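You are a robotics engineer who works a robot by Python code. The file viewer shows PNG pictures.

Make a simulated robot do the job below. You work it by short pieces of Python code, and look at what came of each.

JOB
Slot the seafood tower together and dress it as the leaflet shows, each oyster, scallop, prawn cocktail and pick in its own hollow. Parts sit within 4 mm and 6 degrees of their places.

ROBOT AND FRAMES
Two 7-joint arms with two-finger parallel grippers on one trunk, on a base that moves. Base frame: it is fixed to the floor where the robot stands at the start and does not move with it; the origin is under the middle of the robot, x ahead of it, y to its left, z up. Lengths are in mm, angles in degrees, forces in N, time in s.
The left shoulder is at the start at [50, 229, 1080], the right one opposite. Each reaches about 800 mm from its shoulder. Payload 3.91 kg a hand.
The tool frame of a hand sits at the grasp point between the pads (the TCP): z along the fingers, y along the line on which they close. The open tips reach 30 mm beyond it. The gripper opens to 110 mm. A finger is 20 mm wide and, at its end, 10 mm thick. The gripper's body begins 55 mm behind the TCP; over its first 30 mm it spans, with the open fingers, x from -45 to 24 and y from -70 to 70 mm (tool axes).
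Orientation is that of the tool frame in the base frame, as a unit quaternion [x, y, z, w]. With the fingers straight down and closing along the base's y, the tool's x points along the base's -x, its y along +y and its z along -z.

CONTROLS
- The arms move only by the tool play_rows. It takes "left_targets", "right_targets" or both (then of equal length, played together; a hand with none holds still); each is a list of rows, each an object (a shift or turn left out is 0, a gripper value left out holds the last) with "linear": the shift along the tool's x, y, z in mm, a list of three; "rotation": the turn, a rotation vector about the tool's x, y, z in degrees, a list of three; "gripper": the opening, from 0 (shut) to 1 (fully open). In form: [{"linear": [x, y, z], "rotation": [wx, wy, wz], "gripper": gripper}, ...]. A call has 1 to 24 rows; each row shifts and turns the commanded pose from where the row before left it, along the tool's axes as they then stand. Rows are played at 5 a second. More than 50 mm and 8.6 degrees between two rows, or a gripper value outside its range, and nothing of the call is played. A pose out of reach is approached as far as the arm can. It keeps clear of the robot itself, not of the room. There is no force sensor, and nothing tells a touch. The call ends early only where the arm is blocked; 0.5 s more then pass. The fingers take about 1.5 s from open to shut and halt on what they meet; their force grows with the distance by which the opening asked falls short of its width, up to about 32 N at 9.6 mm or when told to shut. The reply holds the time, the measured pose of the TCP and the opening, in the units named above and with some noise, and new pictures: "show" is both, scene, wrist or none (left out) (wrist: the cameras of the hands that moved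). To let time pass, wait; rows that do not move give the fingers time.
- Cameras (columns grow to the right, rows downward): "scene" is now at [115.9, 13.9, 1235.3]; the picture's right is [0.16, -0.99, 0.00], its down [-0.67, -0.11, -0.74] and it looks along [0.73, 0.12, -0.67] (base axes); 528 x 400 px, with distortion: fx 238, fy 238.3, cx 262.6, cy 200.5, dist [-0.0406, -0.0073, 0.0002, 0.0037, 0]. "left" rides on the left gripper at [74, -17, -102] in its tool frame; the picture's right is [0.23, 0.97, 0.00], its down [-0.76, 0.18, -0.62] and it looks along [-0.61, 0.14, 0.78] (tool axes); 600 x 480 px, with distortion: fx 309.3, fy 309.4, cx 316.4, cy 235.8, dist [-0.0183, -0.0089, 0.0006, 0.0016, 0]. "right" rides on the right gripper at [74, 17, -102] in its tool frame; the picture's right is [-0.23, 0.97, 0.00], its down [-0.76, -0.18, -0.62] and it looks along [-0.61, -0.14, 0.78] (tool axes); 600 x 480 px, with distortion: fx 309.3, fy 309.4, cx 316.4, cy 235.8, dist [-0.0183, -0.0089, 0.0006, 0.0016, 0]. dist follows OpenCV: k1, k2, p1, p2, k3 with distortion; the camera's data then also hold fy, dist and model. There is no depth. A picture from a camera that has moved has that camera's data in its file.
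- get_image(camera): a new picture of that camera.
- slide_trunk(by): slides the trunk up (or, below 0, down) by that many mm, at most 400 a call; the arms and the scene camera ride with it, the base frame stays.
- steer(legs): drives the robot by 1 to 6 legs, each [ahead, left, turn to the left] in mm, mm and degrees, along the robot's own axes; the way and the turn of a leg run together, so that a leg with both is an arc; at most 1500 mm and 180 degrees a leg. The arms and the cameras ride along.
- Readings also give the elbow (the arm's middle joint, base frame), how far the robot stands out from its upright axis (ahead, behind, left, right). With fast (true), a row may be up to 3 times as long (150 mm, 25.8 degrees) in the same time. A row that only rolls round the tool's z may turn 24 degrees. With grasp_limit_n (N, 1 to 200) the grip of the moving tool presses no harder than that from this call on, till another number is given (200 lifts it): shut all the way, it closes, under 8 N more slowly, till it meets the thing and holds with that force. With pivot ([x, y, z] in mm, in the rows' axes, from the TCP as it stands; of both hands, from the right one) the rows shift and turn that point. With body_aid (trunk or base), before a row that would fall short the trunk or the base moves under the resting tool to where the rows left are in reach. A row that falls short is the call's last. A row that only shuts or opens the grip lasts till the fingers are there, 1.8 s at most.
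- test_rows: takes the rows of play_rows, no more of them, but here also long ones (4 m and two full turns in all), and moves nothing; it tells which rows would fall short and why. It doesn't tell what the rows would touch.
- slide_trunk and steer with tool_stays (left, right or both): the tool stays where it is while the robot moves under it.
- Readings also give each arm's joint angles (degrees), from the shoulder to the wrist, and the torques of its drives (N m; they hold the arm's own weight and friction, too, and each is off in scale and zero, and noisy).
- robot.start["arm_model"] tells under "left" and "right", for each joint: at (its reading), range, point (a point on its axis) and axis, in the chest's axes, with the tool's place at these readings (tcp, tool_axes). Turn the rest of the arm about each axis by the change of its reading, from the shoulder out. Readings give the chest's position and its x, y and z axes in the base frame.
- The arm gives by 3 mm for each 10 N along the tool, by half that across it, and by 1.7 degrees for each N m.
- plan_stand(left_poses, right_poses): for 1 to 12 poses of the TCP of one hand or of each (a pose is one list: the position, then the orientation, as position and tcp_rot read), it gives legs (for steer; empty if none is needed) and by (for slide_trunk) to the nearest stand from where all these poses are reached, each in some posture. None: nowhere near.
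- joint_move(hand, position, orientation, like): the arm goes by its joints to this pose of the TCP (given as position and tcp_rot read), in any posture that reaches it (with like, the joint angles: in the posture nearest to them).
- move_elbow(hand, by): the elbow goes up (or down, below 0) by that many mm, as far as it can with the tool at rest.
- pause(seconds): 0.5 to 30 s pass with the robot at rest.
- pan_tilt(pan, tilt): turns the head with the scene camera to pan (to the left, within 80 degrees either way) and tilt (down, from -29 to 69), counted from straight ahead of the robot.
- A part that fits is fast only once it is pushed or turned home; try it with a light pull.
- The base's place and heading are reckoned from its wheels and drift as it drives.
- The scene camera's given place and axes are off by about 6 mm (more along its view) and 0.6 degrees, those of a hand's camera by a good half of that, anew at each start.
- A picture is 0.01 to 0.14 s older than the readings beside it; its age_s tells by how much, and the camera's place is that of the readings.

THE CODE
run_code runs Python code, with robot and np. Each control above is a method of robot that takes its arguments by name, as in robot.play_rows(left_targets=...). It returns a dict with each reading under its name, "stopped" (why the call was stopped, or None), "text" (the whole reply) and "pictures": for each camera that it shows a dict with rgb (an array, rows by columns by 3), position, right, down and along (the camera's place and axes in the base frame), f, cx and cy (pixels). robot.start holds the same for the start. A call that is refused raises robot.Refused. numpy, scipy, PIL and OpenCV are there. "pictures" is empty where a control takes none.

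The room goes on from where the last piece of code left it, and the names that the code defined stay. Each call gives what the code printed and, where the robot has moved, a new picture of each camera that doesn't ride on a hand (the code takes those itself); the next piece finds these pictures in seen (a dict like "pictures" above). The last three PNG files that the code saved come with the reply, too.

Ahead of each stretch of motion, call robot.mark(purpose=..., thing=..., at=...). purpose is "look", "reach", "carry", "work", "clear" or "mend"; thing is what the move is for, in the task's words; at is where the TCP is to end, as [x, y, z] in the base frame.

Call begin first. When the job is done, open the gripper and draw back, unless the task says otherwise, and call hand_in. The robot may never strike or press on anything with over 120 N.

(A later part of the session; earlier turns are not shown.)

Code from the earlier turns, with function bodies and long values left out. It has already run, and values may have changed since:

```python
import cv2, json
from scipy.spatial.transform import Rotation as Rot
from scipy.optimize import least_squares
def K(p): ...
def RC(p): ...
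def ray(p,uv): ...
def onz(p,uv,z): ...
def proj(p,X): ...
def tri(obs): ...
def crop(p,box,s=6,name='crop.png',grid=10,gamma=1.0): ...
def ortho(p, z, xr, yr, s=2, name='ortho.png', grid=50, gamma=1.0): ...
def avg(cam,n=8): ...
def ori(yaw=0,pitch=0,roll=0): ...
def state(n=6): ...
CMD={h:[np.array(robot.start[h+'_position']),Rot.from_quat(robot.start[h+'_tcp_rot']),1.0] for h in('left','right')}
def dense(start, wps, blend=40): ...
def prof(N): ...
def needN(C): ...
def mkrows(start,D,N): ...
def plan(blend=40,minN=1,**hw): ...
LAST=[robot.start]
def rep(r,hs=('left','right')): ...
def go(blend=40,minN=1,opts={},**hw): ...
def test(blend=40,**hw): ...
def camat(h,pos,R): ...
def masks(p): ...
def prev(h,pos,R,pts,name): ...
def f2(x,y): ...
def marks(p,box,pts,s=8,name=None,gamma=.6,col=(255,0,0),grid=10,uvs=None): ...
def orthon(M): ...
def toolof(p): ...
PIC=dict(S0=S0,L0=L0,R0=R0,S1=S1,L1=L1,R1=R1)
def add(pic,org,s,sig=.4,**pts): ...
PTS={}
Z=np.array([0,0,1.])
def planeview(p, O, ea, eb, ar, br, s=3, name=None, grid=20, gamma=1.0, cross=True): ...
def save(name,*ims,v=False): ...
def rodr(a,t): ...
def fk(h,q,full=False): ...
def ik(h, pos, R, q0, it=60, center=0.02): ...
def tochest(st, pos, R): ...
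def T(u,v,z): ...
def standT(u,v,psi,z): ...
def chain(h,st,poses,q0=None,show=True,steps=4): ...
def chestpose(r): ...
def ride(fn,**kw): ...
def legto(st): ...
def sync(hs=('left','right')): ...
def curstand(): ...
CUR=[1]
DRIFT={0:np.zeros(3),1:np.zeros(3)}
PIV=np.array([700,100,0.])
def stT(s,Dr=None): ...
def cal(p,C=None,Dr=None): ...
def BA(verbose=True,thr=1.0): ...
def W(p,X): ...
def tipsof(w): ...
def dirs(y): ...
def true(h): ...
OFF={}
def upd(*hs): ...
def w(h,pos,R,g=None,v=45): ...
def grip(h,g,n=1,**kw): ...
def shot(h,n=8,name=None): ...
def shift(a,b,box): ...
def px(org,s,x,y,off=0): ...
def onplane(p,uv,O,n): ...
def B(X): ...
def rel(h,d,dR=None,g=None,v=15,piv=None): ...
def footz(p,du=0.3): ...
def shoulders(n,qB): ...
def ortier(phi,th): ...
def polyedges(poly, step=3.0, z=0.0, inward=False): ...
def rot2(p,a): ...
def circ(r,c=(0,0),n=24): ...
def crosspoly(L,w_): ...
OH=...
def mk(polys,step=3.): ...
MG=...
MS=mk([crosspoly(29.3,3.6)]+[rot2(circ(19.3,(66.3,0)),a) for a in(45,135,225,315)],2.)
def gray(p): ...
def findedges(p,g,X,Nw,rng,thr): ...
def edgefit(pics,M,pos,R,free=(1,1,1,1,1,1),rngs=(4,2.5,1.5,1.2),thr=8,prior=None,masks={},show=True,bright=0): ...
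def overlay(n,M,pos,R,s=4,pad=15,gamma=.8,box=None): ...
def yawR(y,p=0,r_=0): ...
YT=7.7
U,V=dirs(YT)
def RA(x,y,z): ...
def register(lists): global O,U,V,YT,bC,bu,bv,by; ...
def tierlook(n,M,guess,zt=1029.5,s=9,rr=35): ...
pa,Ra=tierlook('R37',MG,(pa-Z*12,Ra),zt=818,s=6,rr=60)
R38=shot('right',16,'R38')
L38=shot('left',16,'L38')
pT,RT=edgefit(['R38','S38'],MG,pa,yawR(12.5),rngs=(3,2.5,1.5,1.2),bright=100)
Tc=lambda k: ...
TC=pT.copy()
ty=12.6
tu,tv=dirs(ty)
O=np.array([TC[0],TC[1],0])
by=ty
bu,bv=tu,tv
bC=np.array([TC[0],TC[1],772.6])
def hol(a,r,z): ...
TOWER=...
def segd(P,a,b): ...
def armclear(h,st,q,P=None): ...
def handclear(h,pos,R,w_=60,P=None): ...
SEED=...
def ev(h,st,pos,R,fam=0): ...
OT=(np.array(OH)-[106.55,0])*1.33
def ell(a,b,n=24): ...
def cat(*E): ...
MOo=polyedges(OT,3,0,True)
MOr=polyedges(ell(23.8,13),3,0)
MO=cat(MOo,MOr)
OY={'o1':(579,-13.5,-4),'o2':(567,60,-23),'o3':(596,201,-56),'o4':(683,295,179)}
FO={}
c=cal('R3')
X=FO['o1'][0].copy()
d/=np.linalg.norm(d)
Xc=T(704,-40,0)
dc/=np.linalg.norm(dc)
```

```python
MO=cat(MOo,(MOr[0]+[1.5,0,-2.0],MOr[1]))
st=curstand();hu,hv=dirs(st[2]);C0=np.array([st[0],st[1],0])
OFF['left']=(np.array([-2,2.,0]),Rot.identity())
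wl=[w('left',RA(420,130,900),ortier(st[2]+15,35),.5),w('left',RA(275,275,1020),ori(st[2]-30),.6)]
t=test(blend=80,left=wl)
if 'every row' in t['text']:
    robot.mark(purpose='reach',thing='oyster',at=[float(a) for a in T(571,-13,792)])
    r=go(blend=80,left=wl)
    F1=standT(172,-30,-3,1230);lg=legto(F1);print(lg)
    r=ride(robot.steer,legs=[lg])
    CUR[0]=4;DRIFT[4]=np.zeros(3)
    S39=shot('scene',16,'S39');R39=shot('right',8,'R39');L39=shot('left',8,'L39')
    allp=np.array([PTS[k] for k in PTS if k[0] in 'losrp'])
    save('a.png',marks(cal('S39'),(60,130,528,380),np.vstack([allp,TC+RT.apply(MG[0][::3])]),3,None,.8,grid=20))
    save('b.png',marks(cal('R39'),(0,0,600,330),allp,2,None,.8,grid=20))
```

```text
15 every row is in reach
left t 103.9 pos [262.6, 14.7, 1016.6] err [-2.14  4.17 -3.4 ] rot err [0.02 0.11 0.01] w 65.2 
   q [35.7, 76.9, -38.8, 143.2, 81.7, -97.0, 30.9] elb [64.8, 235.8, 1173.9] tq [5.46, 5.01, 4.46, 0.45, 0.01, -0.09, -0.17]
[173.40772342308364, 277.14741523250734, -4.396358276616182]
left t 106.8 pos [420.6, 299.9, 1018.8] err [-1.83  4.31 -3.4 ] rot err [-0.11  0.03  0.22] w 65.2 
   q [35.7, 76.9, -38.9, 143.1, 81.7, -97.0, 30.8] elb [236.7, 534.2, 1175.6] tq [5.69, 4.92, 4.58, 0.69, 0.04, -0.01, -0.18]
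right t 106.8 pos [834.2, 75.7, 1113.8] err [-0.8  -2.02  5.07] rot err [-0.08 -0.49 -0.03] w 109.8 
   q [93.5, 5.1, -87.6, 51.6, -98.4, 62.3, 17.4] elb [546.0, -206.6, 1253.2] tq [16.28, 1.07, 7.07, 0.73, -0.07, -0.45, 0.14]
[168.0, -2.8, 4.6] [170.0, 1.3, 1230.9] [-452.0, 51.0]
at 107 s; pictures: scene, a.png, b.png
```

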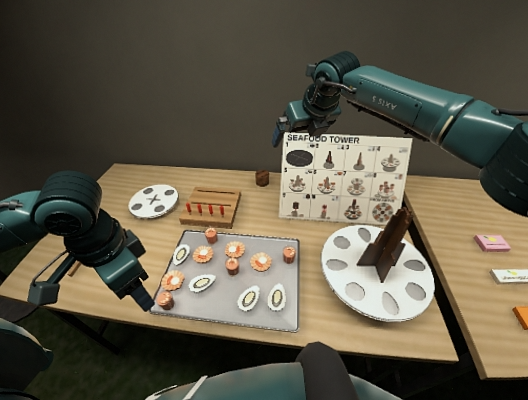

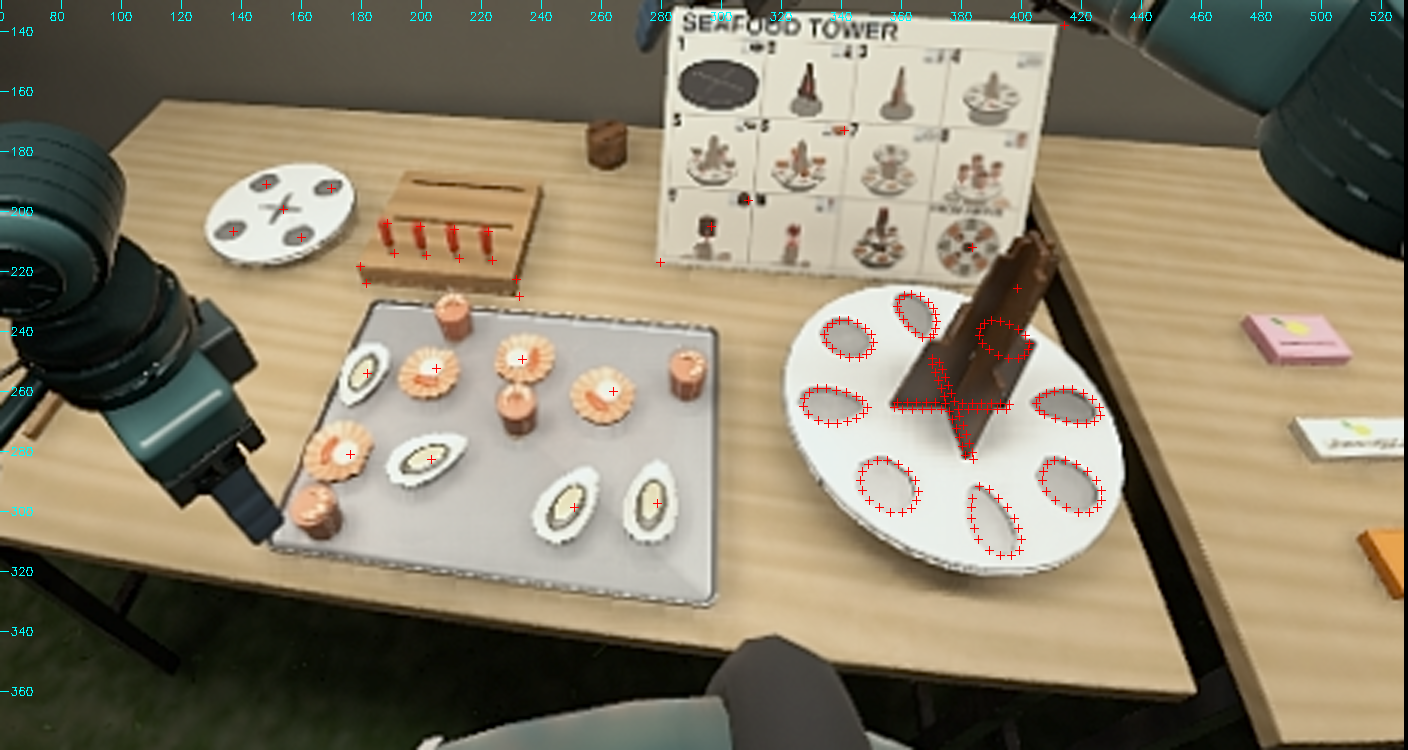

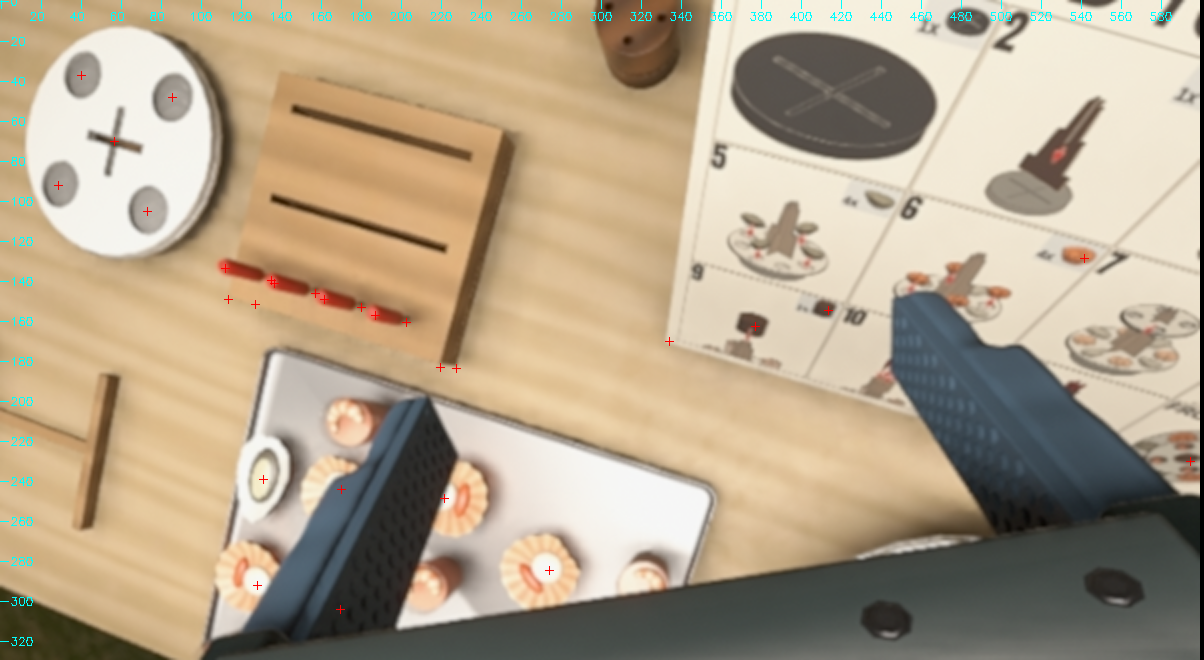

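```python
def applydrift(olds,news):
    olds=np.array(olds)[:,:2];news=np.array(news)[:,:2]
    def mv(x,X): return (np.array(X,float)-PIV)@Rot.from_euler('z',x[2],degrees=True).as_matrix().T+PIV+[x[0],x[1],0]
    x=least_squares(lambda x:(mv(x,np.c_[olds,np.zeros(len(olds))])[:,:2]-news).ravel(),np.zeros(3)).x;print('drift',x)
    for k in PTS: PTS[k]=mv(x,PTS[k])
    Rz=Rot.from_euler('z',x[2],degrees=True)
    for k in OBJ: OBJ[k]=(mv(x,OBJ[k][0]),Rz*OBJ[k][1])
    for k in DRIFT:
        if k!=CUR[0]: d=DRIFT[k];t=Rz.apply([d[0],d[1],0]);DRIFT[k]=np.array([t[0]+x[0],t[1]+x[1],d[2]+x[2]])
    global YT,U,V
    YT+=x[2];U,V=dirs(YT);settower(*OBJ['big'])
def yawof(R): return R.as_euler('ZYX',degrees=True)[0]
def settower(p,R):
    global TC,ty,tu,tv,O,by,bu,bv,bC,TOWER
    OBJ['big']=(np.array(p),R);TC=np.array(p);ty=by=yawof(R);tu,tv=bu,bv=dirs(ty);O=np.array([TC[0],TC[1],0]);bC=O+Z*772.6
    TOWER=np.array([O+dirs(ty+a)[0]*rr*f+Z*z for z,rr in[(830,52),(860,49),(890,47),(912,45),(940,27),(980,24),(1012,22),(1029,12)] for a in(0,90,180,270) for f in(.5,1)])
OBJ={'big':(TC,yawR(ty)),'small':(PTS['sC'].copy(),yawR(YT))}
for k,(u,v,a) in OY.items(): OBJ[k]=edgefit(['R20','L20','R29','R38','R30'] if k in('o3','o4') else ['R3','L20','R38','R30','S2'],MOo,T(u,v,771.5),yawR(YT+a+180),free=(1,1,0,0,0,1),rngs=(3,2,1.5),show=False)
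for k,(u,v) in dict(s1=(684,42),s2=(720,129),s3=(691,226),s4=(595,287)).items(): OBJ[k]=(T(u,v,769),yawR(0))
for k,(u,v) in dict(c1=(703,-42),c2=(648,121),c3=(752,211),c4=(528,272)).items(): OBJ[k]=(T(u,v,800),yawR(0))
XY=(1,1,0,0,0,1)
a=edgefit(['S39'],MG,*OBJ['big'],free=XY,rngs=(3,2,1.5),bright=100);b=edgefit(['R39','S39'],MS,*OBJ['small'],free=XY,rngs=(3,2,1.5))
c=edgefit(['S39'],MO,*OBJ['o1'],free=XY,rngs=(3,2,1.5));print(OBJ['big'][0],OBJ['small'][0],OBJ['o1'][0])
applydrift([OBJ['big'][0],OBJ['small'][0],OBJ['o1'][0]],[a[0],b[0],c[0]]);OBJ['small']=b
def oygrasp(p,R,tilt=0,roll=0,depth=9.):
    Rt=ori(yawof(R)+180,tilt,roll);G=p+R.apply([8,0,0]);return G-Rt.apply([0,0,28.5-depth]),Rt
P,Rt=oygrasp(*OBJ['o1'],18,180)
OFF['right']=(np.array([0.5,-1.5,1.]),Rot.identity())
wr=[w('right',P+Z*150+U*60,Rt,.62),w('right',P+Z*38,Rt,.6)]
t=test(blend=60,right=wr)
if 'every row' in t['text']:
    r=go(blend=60,right=wr);upd('right');shot('right',12,'R40')
    f=edgefit(['R40'],MO,*OBJ['o1'],free=XY,rngs=(7,5,3,2));f2=edgefit(['R40'],MO,*f,free=(1,1,1,0,0,1),rngs=(3,2));print(OBJ['o1'][0])
    save('a.png',overlay('R40',MO,*f,4,60))
```

```text
fit [ 705.32 -179.76  818.27] ypr [12.66  0.    0.  ] n [392] rms 0.27 bias [0.17]
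fit [844.38 615.23 771.63] ypr [7.19 0.   0.  ] n [408, 399] rms 0.57 bias [ 0.03 -0.12]
fit [576.84  68.66 771.5 ] ypr [-179.16    0.      0.  ] n [106] rms 0.29 bias [0.25]
[ 704.69 -183.27  818.27] [844.26 615.05 771.63] [576.25  64.23 771.5 ]
drift [ 0.38  2.71 -0.05]
11 every row is in reach
right t 110.3 pos [563.4, 66.1, 834.7] err [ 1.32 -2.25  7.65] rot err [ 0.1  -0.53 -0.02] w 65.8 
   q [71.9, 5.4, -111.0, 93.1, -129.9, 73.2, 104.8] elb [529.1, -212.3, 1127.3] tq [11.55, -1.29, 7.61, 2.45, -0.18, 0.09, 0.1]
right true [562.92  66.74 833.36] off [ 0.84 -1.61  6.32] [ 0.14 -0.5   0.06]
fit [574.19  66.92 771.5 ] ypr [-179.21    0.      0.  ] n [2] rms 0.0 bias [-0.]
fit [573.27  67.   771.45] ypr [-179.18    0.      0.  ] n [2] rms 0.0 bias [0.]
[576.6   67.06 771.5 ]
at 110 s; pictures: scene, a.png
```

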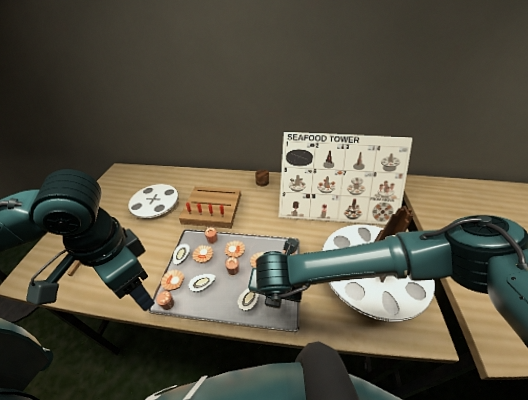

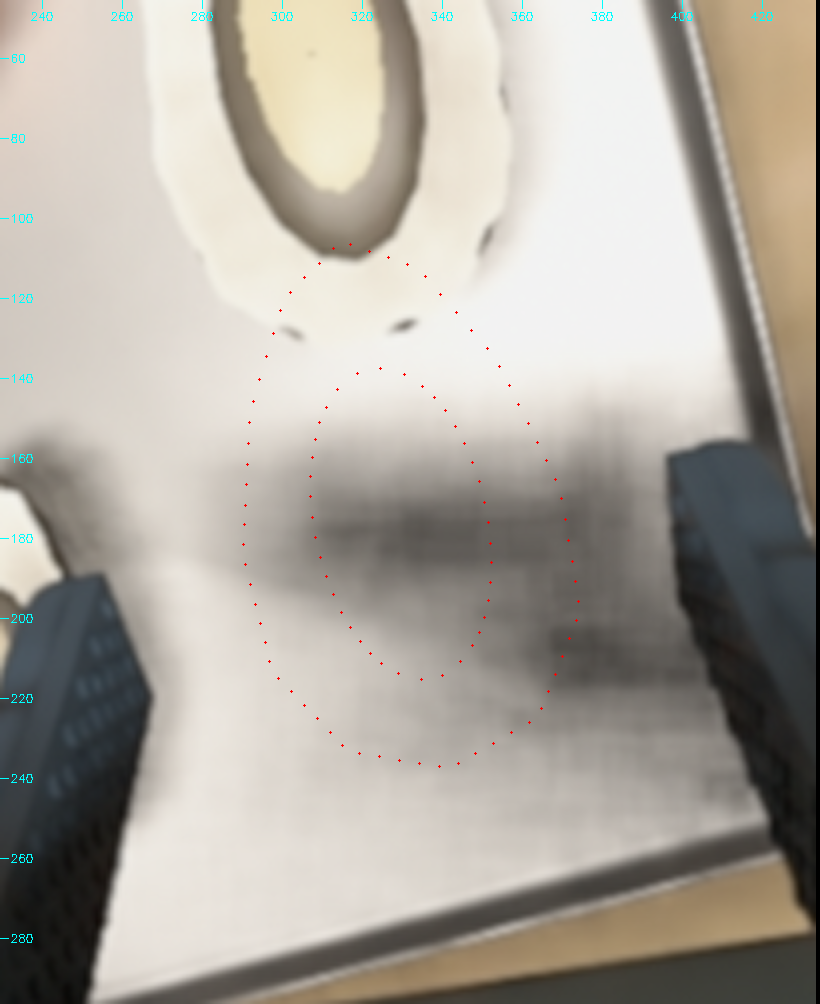

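```python
print(r['text'])
S40=shot('scene',16,'S40')
save('a.png',crop(S39,(200,220,350,350),5,None,20,.8),crop(S40,(200,220,350,350),5,None,20,.8))
pts=np.vstack([OBJ[k][0]+OBJ[k][1].apply(MOo[0]) for k in('o1','o2')]+[T(505,v,759.5) for v in range(-70,100,10)]+[T(u,-70,759.5) for u in range(505,780,10)]+[OBJ['s1'][0],OBJ['c1'][0]])
marks(cal('R40'),(0,0,600,330),pts,2,'b.png',1,grid=20)
```

```text
time: 110.3
left_position: [420.0, 297.2, 1017.3]
left_tcp_rot: [0.218, 0.976, 0.0, 0.0]
left_gripper_width: 65.2
left_joint angles: [36.0, 76.8, -38.6, 143.2, 82.1, -97.4, 30.9]
left_joint torques: [6.0, 5.14, 4.5, 0.71, 0.02, -0.06, -0.12]
left_elbow: [236.2, 533.3, 1174.6]
right_position: [563.4, 66.1, 834.7]
right_tcp_rot: [0.987, 0.007, 0.161, -0.002]
right_gripper_width: 65.8
right_joint angles: [71.9, 5.4, -111.0, 93.1, -129.9, 73.2, 104.8]
right_joint torques: [11.55, -1.29, 7.61, 2.45, -0.18, 0.09, 0.1]
right_elbow: [529.1, -212.3, 1127.3]
right joints allow a turn about the tool's z of: [100.0, -290.0]
trunk travel left (down, up): [-452.0, 51.0]
robot x, y, heading: [167.8, -3.2, 4.6]
stands out: [456.0, 295.0, 594.0, 297.0]
chest position: [167.8, -2.2, 1230.2]
chest axes: [[0.9968, 0.0797, 0.0], [-0.0797, 0.9968, 0.0], [0.0, 0.0, 1.0]]
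head pan, tilt: [9.1, 42.3]
at 110 s; pictures: a.png, b.png
```

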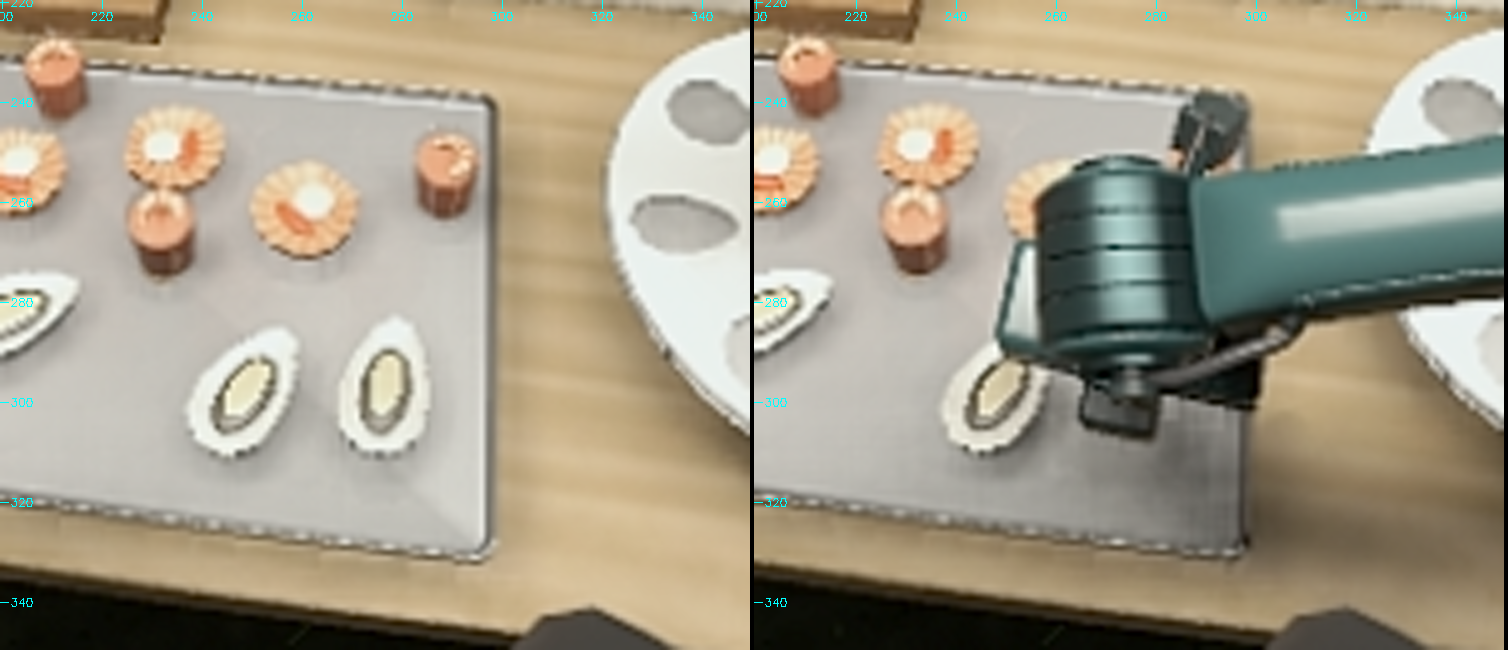

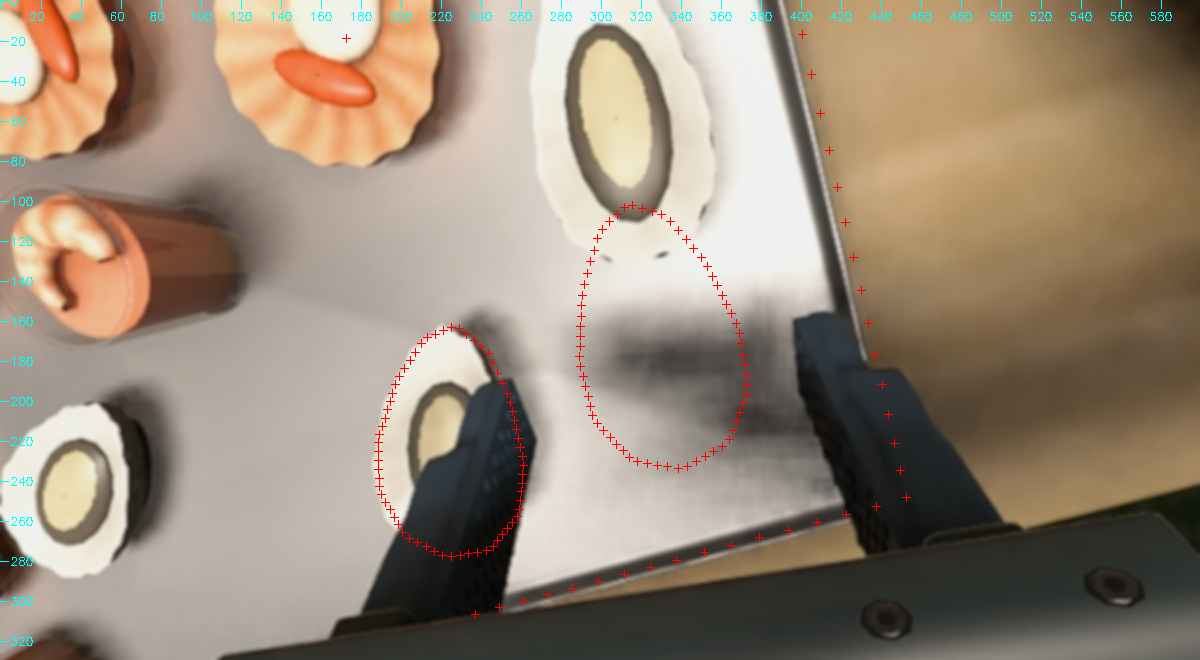

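```python
g=onz(cal('R40'),(308,58),770)
f=edgefit(['R40'],MO,np.array([g[0],g[1],771.5]),OBJ['o1'][1],free=XY,rngs=(7,5,3,2),thr=4);OBJ['o1']=f
save('a.png',overlay('R40',MO,*f,4,40))
P,Rt=oygrasp(*f,18,180);print(P)
robot.mark(purpose='reach',thing='oyster',at=[float(a) for a in P])
r=go(blend=15,right=[w('right',P+Z*28,Rt,.58,35),w('right',P,Rt,.58,14)]);upd('right');shot('right',12,'R41')
f=edgefit(['R41'],MO,*f,free=XY,rngs=(7,5,3,2),thr=4);f2=edgefit(['R41'],MO,*f,free=(1,1,1,0,0,1),rngs=(3,2),thr=4)
def inhand(n,f): t,R=toolof(PIC[n]);return R.inv().apply(f[0]-t),R.inv()*f[1]
print(inhand('R41',f)[0],inhand('R41',f2)[0],Rt.inv().apply(OBJ['o1'][0]-P))
save('b.png',overlay('R41',MO,*f,4,50))
```

```text
fit [637.17  66.29 771.5 ] ypr [-178.5    0.     0. ] n [76] rms 0.78 bias [1.29]
[623.15  65.92 790.05]
right t 111.8 pos [623.1, 64.9, 788.9] err [ 0.79 -2.63  5.17] rot err [ 0.16 -0.69 -0.05] w 64.3 
   q [67.9, 3.2, -110.8, 75.1, -127.8, 63.6, 92.1] elb [520.5, -203.0, 1105.6] tq [12.46, -0.5, 6.73, 2.34, -0.34, 0.02, 0.18]
right true [623.98  63.66 788.4 ] off [ 1.67 -3.87  4.67] [ 0.12 -0.43 -0.06]
fit [636.98  65.22 771.5 ] ypr [-178.26    0.      0.  ] n [70] rms 1.07 bias [1.52]
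fit [637.13  65.14 772.67] ypr [-178.28    0.      0.  ] n [68] rms 0.82 bias [1.33]
[ 7.2  -1.25 20.09] [ 7.7  -1.16 19.02] [ 7.61  0.   21.97]
at 112 s; pictures: scene, a.png, b.png
```

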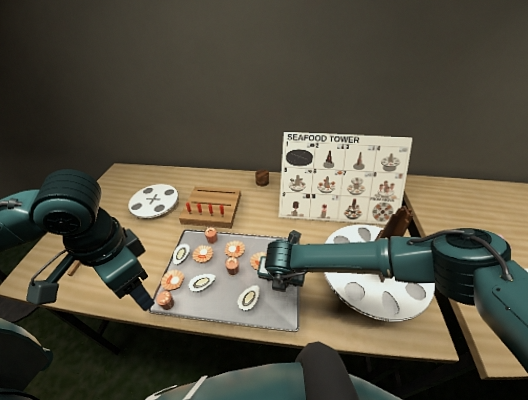

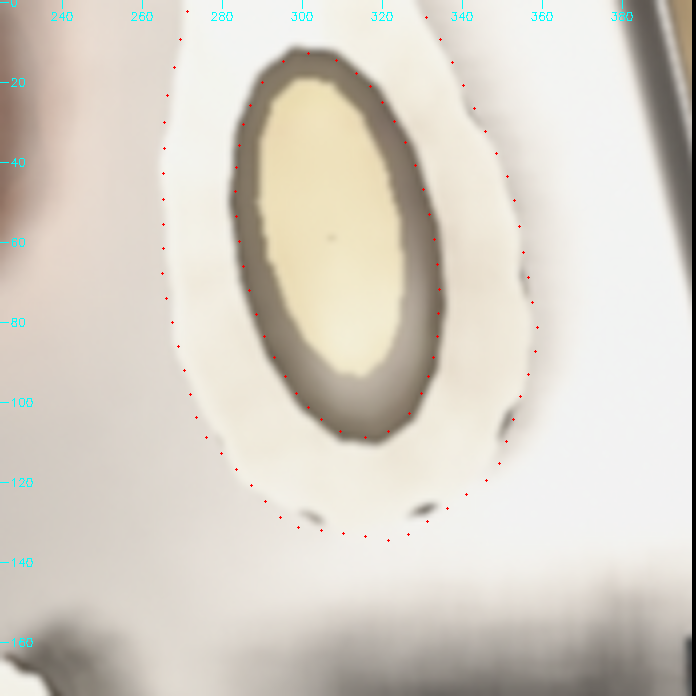

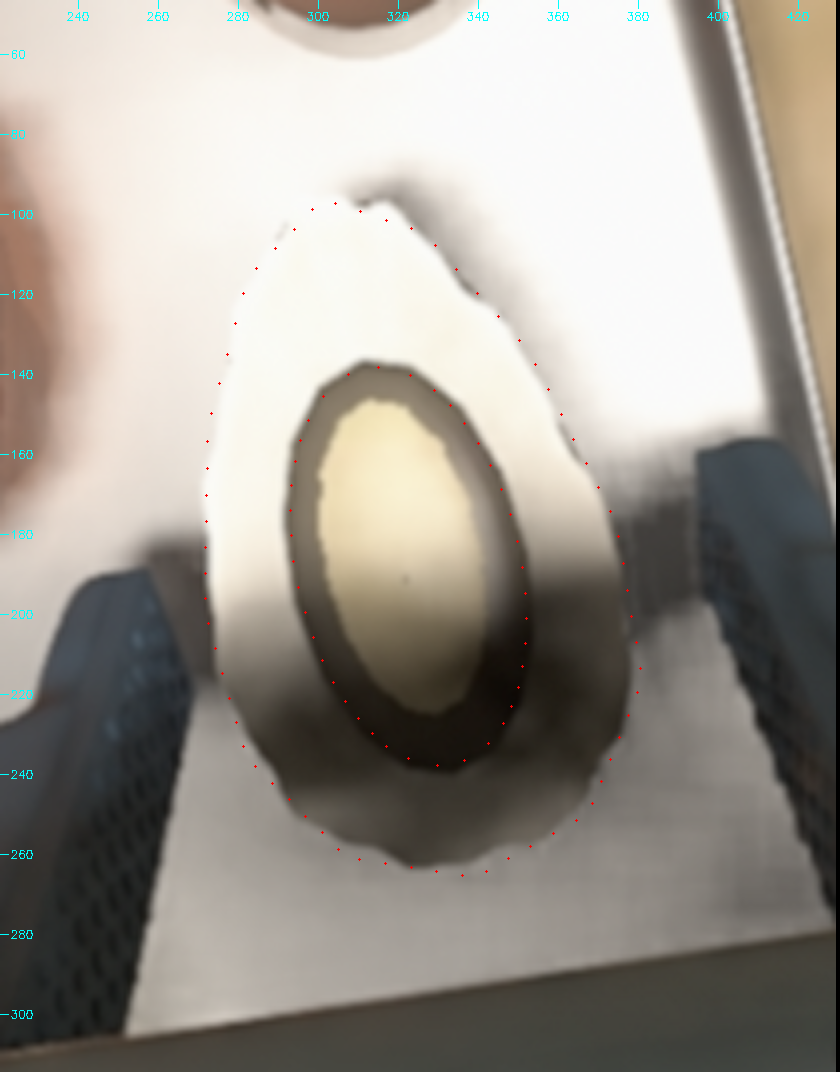

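```python
r=go(right=[rel('right',Z*1.5+V*1.0,g=.5,v=8)],minN=2)
r=grip('right',0,grasp_limit_n=10)
upd('right');shot('right',12,'R42')
f=edgefit(['R42'],MO,*f,free=XY,rngs=(7,5,3,2),thr=4);save('b.png',overlay('R42',MO,*f,3,50))
IH=inhand('R42',f);print(IH[0],IH[1].as_euler('ZYX',degrees=True))
def placepose(IH,p,R): Rt=R*IH[1].inv();return p-Rt.apply(IH[0]),Rt
def check(h,wp,blend=40,w_=55,P=None):
    pl,N=plan(blend,**{h:wp});st=curstand();q=np.array(LAST[0][h+'_joint angles']);o=[]
    for p,R,g in pl[h][1]:
        q,e,mg,el=ik(h,*tochest(st,p,R),q,it=12,center=0.002);o.append((handclear(h,p,R,w_,P),armclear(h,st,q,P),mg,e))
    o=np.array(o);print('hand',o[:,0].round(),'\narm',o[:,1].round(),'\nmargin',o[:,2].min().round(),'err',o[:,3].max().round(1),'q',q.round())
    t=test(blend,**{h:wp});return 'every row' in t['text'] and o[:,0].min()>8 and o[:,1].min()>10
ZO=TC[2]-5.5+19.1
Pp,Rp=placepose(IH,hol(270,106.55,ZO),yawR(ty+270));print(Pp)
t0,R0_=true('right')
wp=[w('right',t0+Z*70,R0_,0,30),w('right',hol(150,200,895),ori(15,18,180),0),w('right',hol(225,185,895),ori(65,18,180),0),w('right',Pp+Z*40-bv*10,Rp,0,35),w('right',Pp+Z*16,Rp,0,20)]
ok=check('right',wp);print(ok)
```

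```text
right t 112.7 pos [624.2, 66.1, 790.9] err [ 2.02 -2.43  5.67] rot err [ 0.14 -0.69  0.06] w 55.6 
   q [68.0, 3.0, -110.7, 74.9, -127.6, 63.7, 92.0] elb [521.5, -198.4, 1106.7] tq [12.54, -0.71, 6.95, 2.52, -0.19, 0.19, 0.15]
right t 114.1 pos [624.3, 65.9, 791.0] err [ 2.12 -2.63  5.77] rot err [ 0.16 -0.69 -0.05] w 44.3 
   q [68.0, 3.0, -110.7, 74.9, -127.6, 63.7, 92.0] elb [521.5, -198.4, 1106.7] tq [12.36, -1.08, 6.94, 2.31, -0.24, 0.08, 0.12]
right true [624.49  65.69 789.03] off [ 2.32 -2.83  3.8 ] [ 0.17 -0.4   0.03]
fit [636.77  65.88 771.5 ] ypr [-178.21    0.      0.  ] n [63] rms 0.88 bias [1.43]
[ 6.29  0.13 20.46] [179.67  17.9  179.92]
[ 730.42 -296.59  849.41]
hand [160. 162. 154. 133. 123. 112. 110.  97.  79.  63.  57.  61.  75.  83.  74.  58.  44.  36.  33.  29.  26.] 
arm [123. 125. 127. 130. 139. 154. 169. 161. 144. 133. 134. 148. 163. 164. 154. 135. 118. 107. 101.  91.  86.] 
margin 13.0 err 0.0 q [  79.   44. -110.   58.  -61.   63.  -94.]
21 every row is in reach
True
at 114 s; pictures: scene, b.png
```

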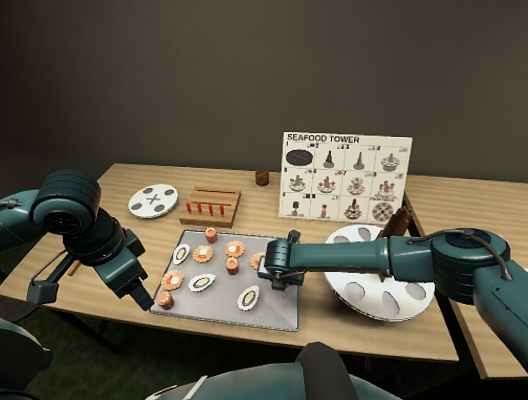

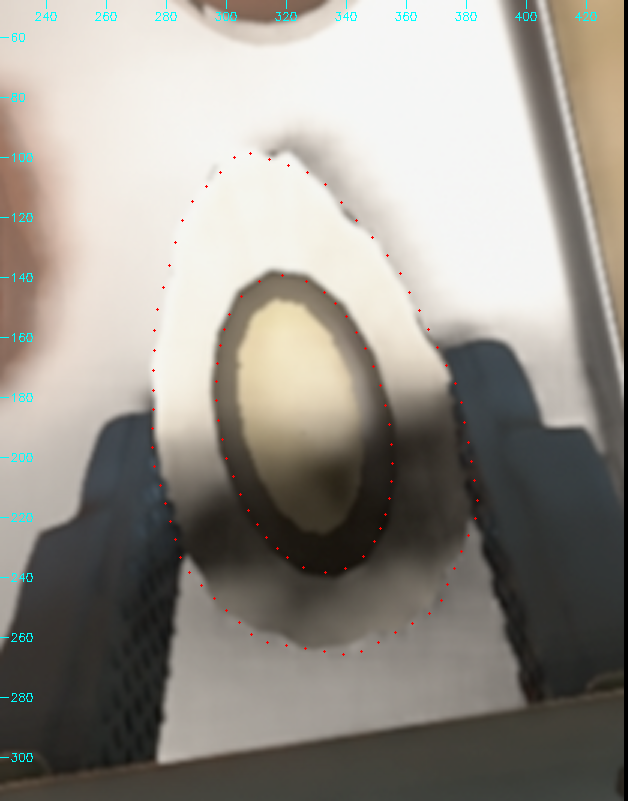

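```python
def boxpts(lo,hi): return np.array([[x,y,z] for x in(lo[0],hi[0]) for y in(lo[1],hi[1]) for z in(lo[2],hi[2])],float)
def occ(n,wd,hulls=(),dil=9,tower=True):
    p=cal(n);t,R=toolof(PIC[n]);H,Wd=p['rgb'].shape[:2];m=np.zeros((H,Wd),np.uint8)
    hs=[t+R.apply(boxpts([-10,s*wd/2,-56],[10,s*(wd/2+15),29])) for s in(-1,1)]+list(hulls)
    if tower:
        for a in(0,90): hs.append(np.array([O+dirs(ty+a)[0]*s*rr+dirs(ty+a)[1]*k+Z*z for z,rr in[(818,53),(912,45)] for s in(-1,1) for k in(-3,3)]))
    for X in hs:
        uv=proj(p,X);uv=uv[uv[:,0]>-5000]
        if len(uv)>2: cv2.fillConvexPoly(m,cv2.convexHull(np.clip(uv,-3000,3000).astype(np.int32)),1)
    e=proj(p,t+R.apply([[23,-50,-56.],[23,50,-56]]));k=(e[1,1]-e[0,1])/(e[1,0]-e[0,0]);yy,xx=np.mgrid[:H,:Wd];m[yy>e[0,1]+k*(xx-e[0,0])]=1
    m=cv2.dilate(m,np.ones((dil,dil),np.uint8))
    return lambda q:m[np.clip(q[:,1].astype(int),0,H-1),np.clip(q[:,0].astype(int),0,Wd-1)]==0
MGh=mk([rot2(OH,a) for a in(0,90,180,270)]+[rot2(circ(24.8,(108.8,0),12),a) for a in(45,135,225,315)],2.)
NP=[50]
def snap(h,n=12):
    NP[0]+=1;nm=h[0].upper()+str(NP[0]);shot(h,n,nm);return nm
def preplace(h,IH,Mobj,hullpts,skip=[],M=None,key='big',free=(1,1,1,0,0,1),refit=True):
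    M=MGh if M is None else M
    n=snap(h);t,R=toolof(PIC[n]);fo=(t+R.apply(IH[0]),R*IH[1]);wd=LAST[0][h+'_gripper_width']
    if refit:
        f1=edgefit([n],Mobj,*fo,free=XY,rngs=(5,3,2),thr=4,masks={0:occ(n,wd,dil=3,tower=False)});print('slip',R.inv().apply(f1[0]-fo[0]),round(yawof(f1[1]*fo[1].inv()),1));fo=f1
    hl=[fo[0]+fo[1].apply(hullpts)]+[np.array([s+[x,y,z] for x,y in circ(41,n=12) for z in(0,-12)]) for s in skip]
    ft=edgefit([n],M,*OBJ[key],free=free,rngs=(7,5,3,2,1.5),thr=5,masks={0:occ(n,wd,hl)},prior=[6,6,2.5,1,1,1.])
    im=overlay(n,M,*ft,2,box=(0,0,600,330),gamma=1)
    for q in proj(cal(n),fo[0]+fo[1].apply(Mobj[0])): cv2.circle(im,(int((q[0]+.5)*2),int((q[1]+.5)*2)),1,(0,0,255),-1)
    save('a.png',im);return n,fo,ft
OHULL=np.vstack([np.c_[OT,np.zeros(12)],np.c_[OT*.7,np.full(12,-19)]])
robot.mark(purpose='carry',thing='oyster',at=[float(a) for a in Pp])
r=go(right=wp);upd('right')
n,fo,ft=preplace('right',IH,MO,OHULL)
def oyerr(fo,ft,a):
    tgt=ft[0]+ft[1].apply([*rot2((106.55,0),a),13.6]);d=tgt-fo[0];dy=(yawof(ft[1])+a-yawof(fo[1])+180)%360-180;print('to go',d,'yaw',round(dy,2));return d,dy
d,dy=oyerr(fo,ft,270)
```

```text
right t 118.8 pos [729.1, -297.5, 866.2] err [ 0.99 -3.75  4.6 ] rot err [ 0.19 -0.46  0.04] w 44.5 
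   q [79.6, 45.6, -109.8, 58.7, -61.6, 62.9, -94.4] elb [477.7, -415.5, 1184.3] tq [13.54, 2.64, 6.58, 0.45, 0.29, 0.01, 0.21]
right true [ 729.82 -298.97  865.59] off [ 1.71 -5.22  3.99] [ 0.06 -0.48  0.03]
fit [ 727.36 -287.11  848.04] ypr [-77.75  -0.12   0.06] n [65] rms 0.87 bias [1.43]
slip [-0.12 -0.03 -0.04] -0.3
fit [ 707.07 -179.45  817.16] ypr [12.85  0.    0.  ] n [152] rms 0.68 bias [0.64]
to go [  3.41   3.78 -17.28] yaw 0.61
at 119 s; pictures: scene, a.png
```

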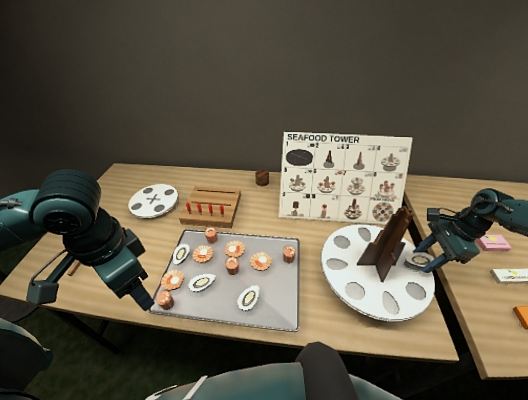

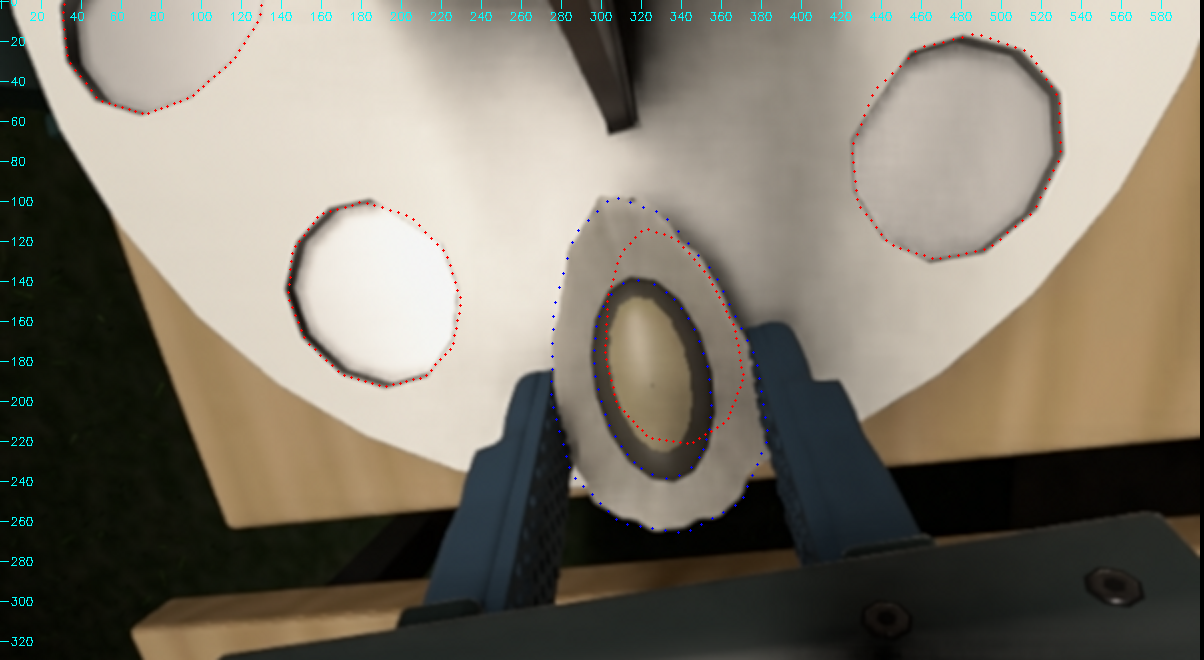

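```python
def setdown(h,d,dy,fo,first=8,extra=0.):
    t,R=true(h);arm=fo[0]-t
    return go(blend=3,**{h:[rel(h,[d[0],d[1],-first],Z*dy,v=8,piv=arm),rel(h,d+Z*extra,Z*dy,v=6,piv=arm)]})
r=setdown('right',d,dy,fo);upd('right')
n,fo,ft=preplace('right',IH,MO,OHULL);d,dy=oyerr(fo,ft,270)
```

```text
right t 119.7 pos [732.9, -294.0, 852.0] err [ 1.25 -4.05  7.68] rot err [ 0.04 -0.38 -0.13] w 44.5 
   q [77.2, 42.8, -109.1, 54.3, -61.0, 62.7, -96.6] elb [484.2, -404.1, 1168.6] tq [11.46, 0.17, 6.42, 0.18, 0.42, -0.68, 0.17]
right true [ 734.22 -295.2   850.49] off [ 2.57 -5.26  6.17] [-0.06 -0.47 -0.13]
fit [ 731.66 -283.42  832.91] ypr [-77.21  -0.24   0.01] n [59] rms 0.69 bias [1.4]
slip [-0.14 -0.04 -0.04] -0.2
fit [ 706.96 -179.74  817.16] ypr [12.94  0.    0.  ] n [140] rms 0.67 bias [0.51]
to go [-0.85 -0.17 -2.15] yaw 0.15
at 120 s; pictures: scene, a.png
```

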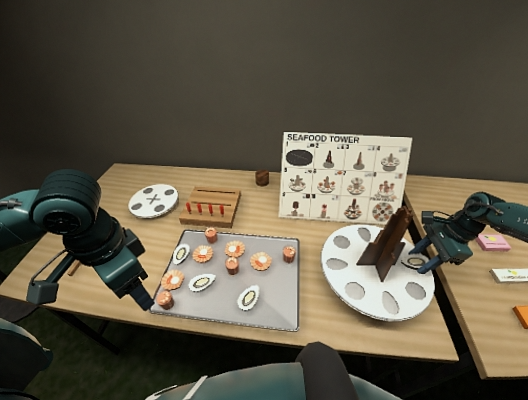

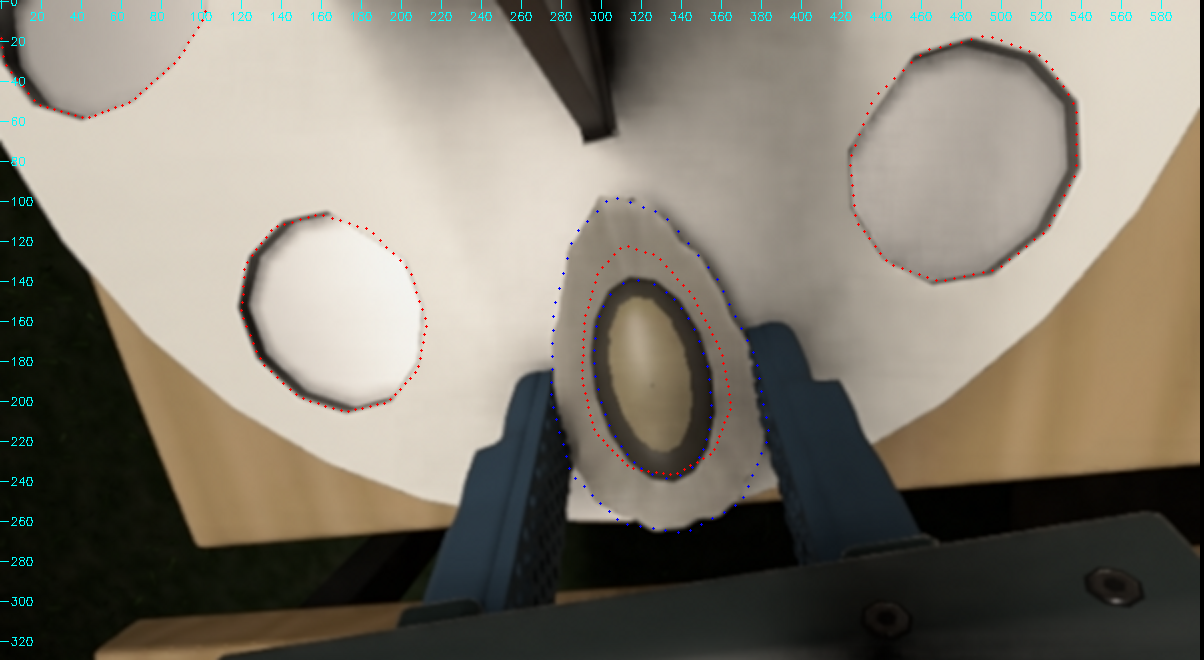

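```python
robot.mark(purpose='clear',thing='oyster',at=[float(a) for a in CMD['right'][0]+Z*70-bv*50])
r=go(right=[rel('right',Z*1.5,g=.55,v=5)],minN=4)
n=snap('right');wd=r['right_gripper_width']
f1=edgefit([n],MO,*fo,rngs=(5,3,2),thr=4,masks={0:occ(n,wd,dil=3,tower=False)},prior=[3,3,3,2,2,3])
ft=edgefit([n],MGh,*ft,free=(1,1,1,0,0,1),rngs=(4,3,2,1.5),thr=5,masks={0:occ(n,wd,[f1[0]+f1[1].apply(OHULL)])})
f1=edgefit([n],MO,*fo,free=XY,rngs=(5,3,2),thr=4,masks={0:occ(n,wd,dil=3,tower=False)});oyerr(f1,ft,270)
save('a.png',crop(PIC['R'+str(NP[0]-1)],(240,80,420,280),4,None,20),crop(PIC[n],(240,80,420,280),4,None,20))
```

```text
right t 121.3 pos [733.7, -292.2, 853.2] err [ 2.05 -2.25  7.38] rot err [ 0.13 -0.47  0.01] w 60.1 
   q [77.3, 42.7, -109.1, 54.5, -61.1, 62.7, -96.5] elb [485.8, -400.1, 1168.8] tq [13.09, 2.06, 6.47, -0.17, 0.38, 0.07, 0.09]
fit [ 731.1  -282.97  832.77] ypr [-76.67  -0.19   0.22] n [74] rms 0.66 bias [1.36]
fit [ 705.52 -179.39  817.38] ypr [13.48  0.    0.  ] n [143] rms 0.66 bias [0.49]
fit [ 731.1  -282.94  832.91] ypr [-76.63  -0.24   0.01] n [72] rms 0.63 bias [1.31]
to go [-0.74 -0.06 -1.93] yaw 0.12
at 121 s; pictures: scene, a.png
```

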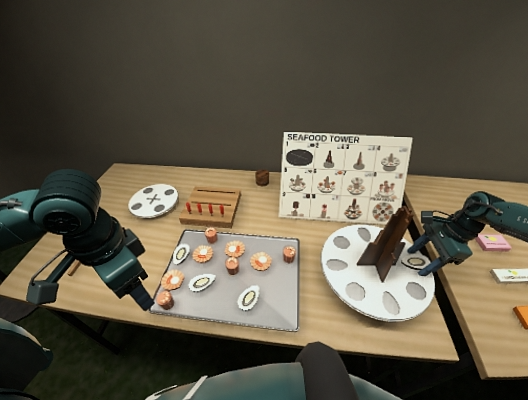

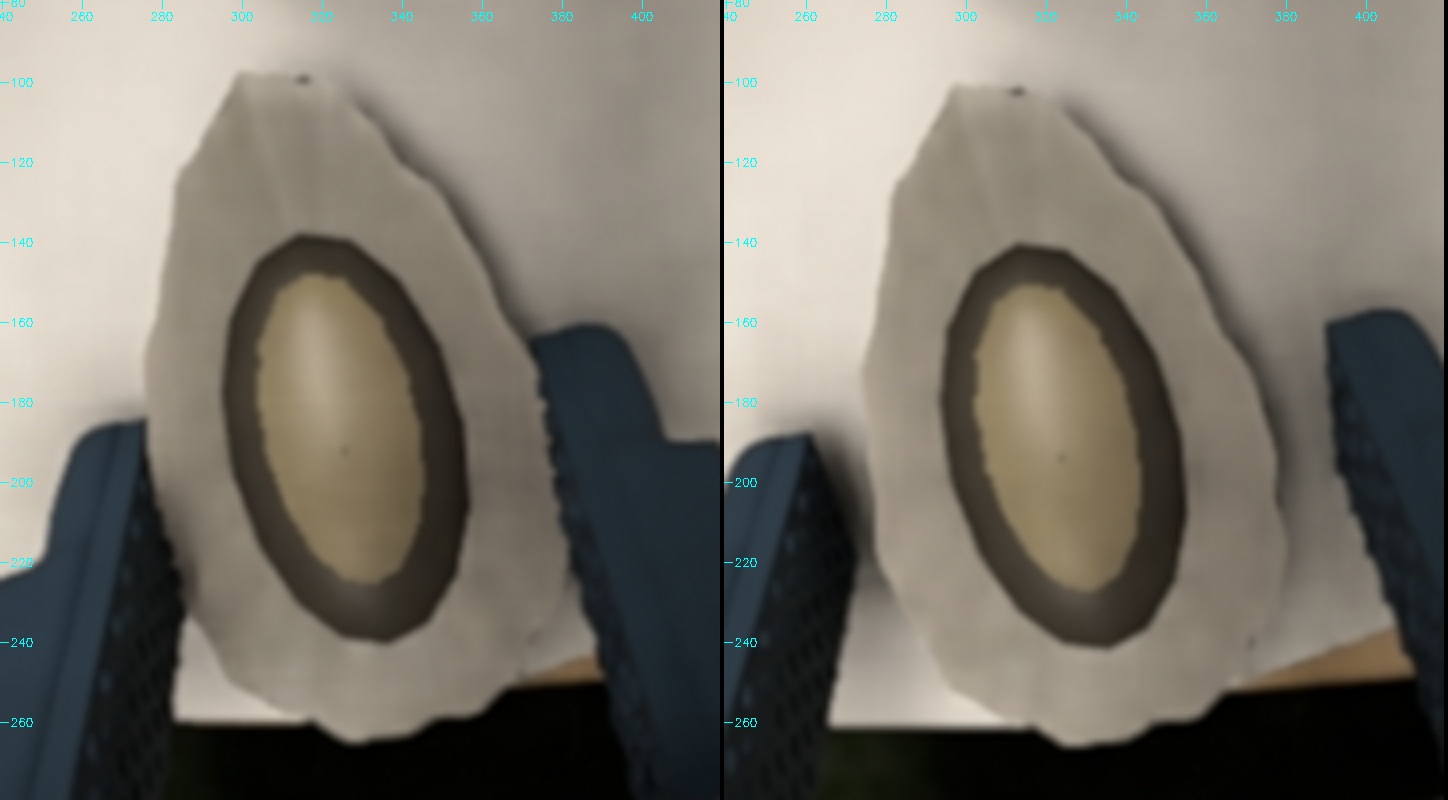

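```python
st=curstand();hu,hv=dirs(st[2]);C0=np.array([st[0],st[1],0])
r=go(blend=30,right=[rel('right',Z*60-bv*18,g=.62,v=30),w('right',RA(400,-340,1030),ori(70,18,180),.75)])
n=snap('right');save('b.png',PIC[n]['rgb'])
F2=standT(226,4,-33,1230);lg=legto(F2);print(lg)
robot.mark(purpose='reach',thing='oyster',at=[float(a) for a in OBJ['o3'][0]+Z*20])
r=ride(robot.steer,legs=[lg])
if r['stopped']: sync()
CUR[0]=5;DRIFT[5]=np.zeros(3)
nS=snap('scene',16);nL=snap('left');nR=snap('right')
save('a.png',marks(cal(nS),(0,130,450,400),np.vstack([OBJ[k][0] for k in OBJ]+[TC+OBJ['big'][1].apply(MG[0][::3])]),3,None,.8,grid=20))
save('c.png',marks(cal(nL),(0,0,600,330),np.vstack([OBJ[k][0] for k in OBJ]+[TC+OBJ['big'][1].apply(MG[0][::3])]),2,None,.8,grid=20))
```

```text
right t 123.7 pos [593.1, -304.1, 1029.1] err [ 1.29 -2.83  5.27] rot err [ 0.41 -0.67 -0.18] w 82.1 
   q [104.6, 81.9, -110.8, 114.9, -80.2, 68.0, -35.4] elb [322.8, -521.7, 1241.7] tq [6.53, -1.34, 8.04, 1.08, 0.19, -0.28, 0.12]
[48.77532495712882, 46.53370440195734, -30.15095884452918]
left t 125.7 pos [591.2, 174.5, 1018.1] err [-0.17  4.91 -4.9 ] rot err [0.   0.   0.04] w 65.2 
   q [35.1, 76.9, -39.3, 143.1, 80.8, -96.5, 30.7] elb [547.9, 472.3, 1172.6] tq [5.25, 5.5, 4.77, 1.08, -0.03, 0.02, -0.16]
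right t 125.7 pos [449.1, -433.6, 1027.4] err [-0.24 -3.11  5.27] rot err [ 0.15 -0.76 -0.21] w 82.1 
   q [104.5, 81.9, -110.9, 114.8, -80.2, 67.9, -35.6] elb [105.2, -492.5, 1243.2] tq [6.46, -2.09, 7.94, 0.75, 0.22, -0.14, 0.15]
[225.1, 35.5, -24.4] [226.0, 36.1, 1235.3] [-456.0, 47.0]
at 126 s; pictures: scene, b.png, a.png, c.png
```

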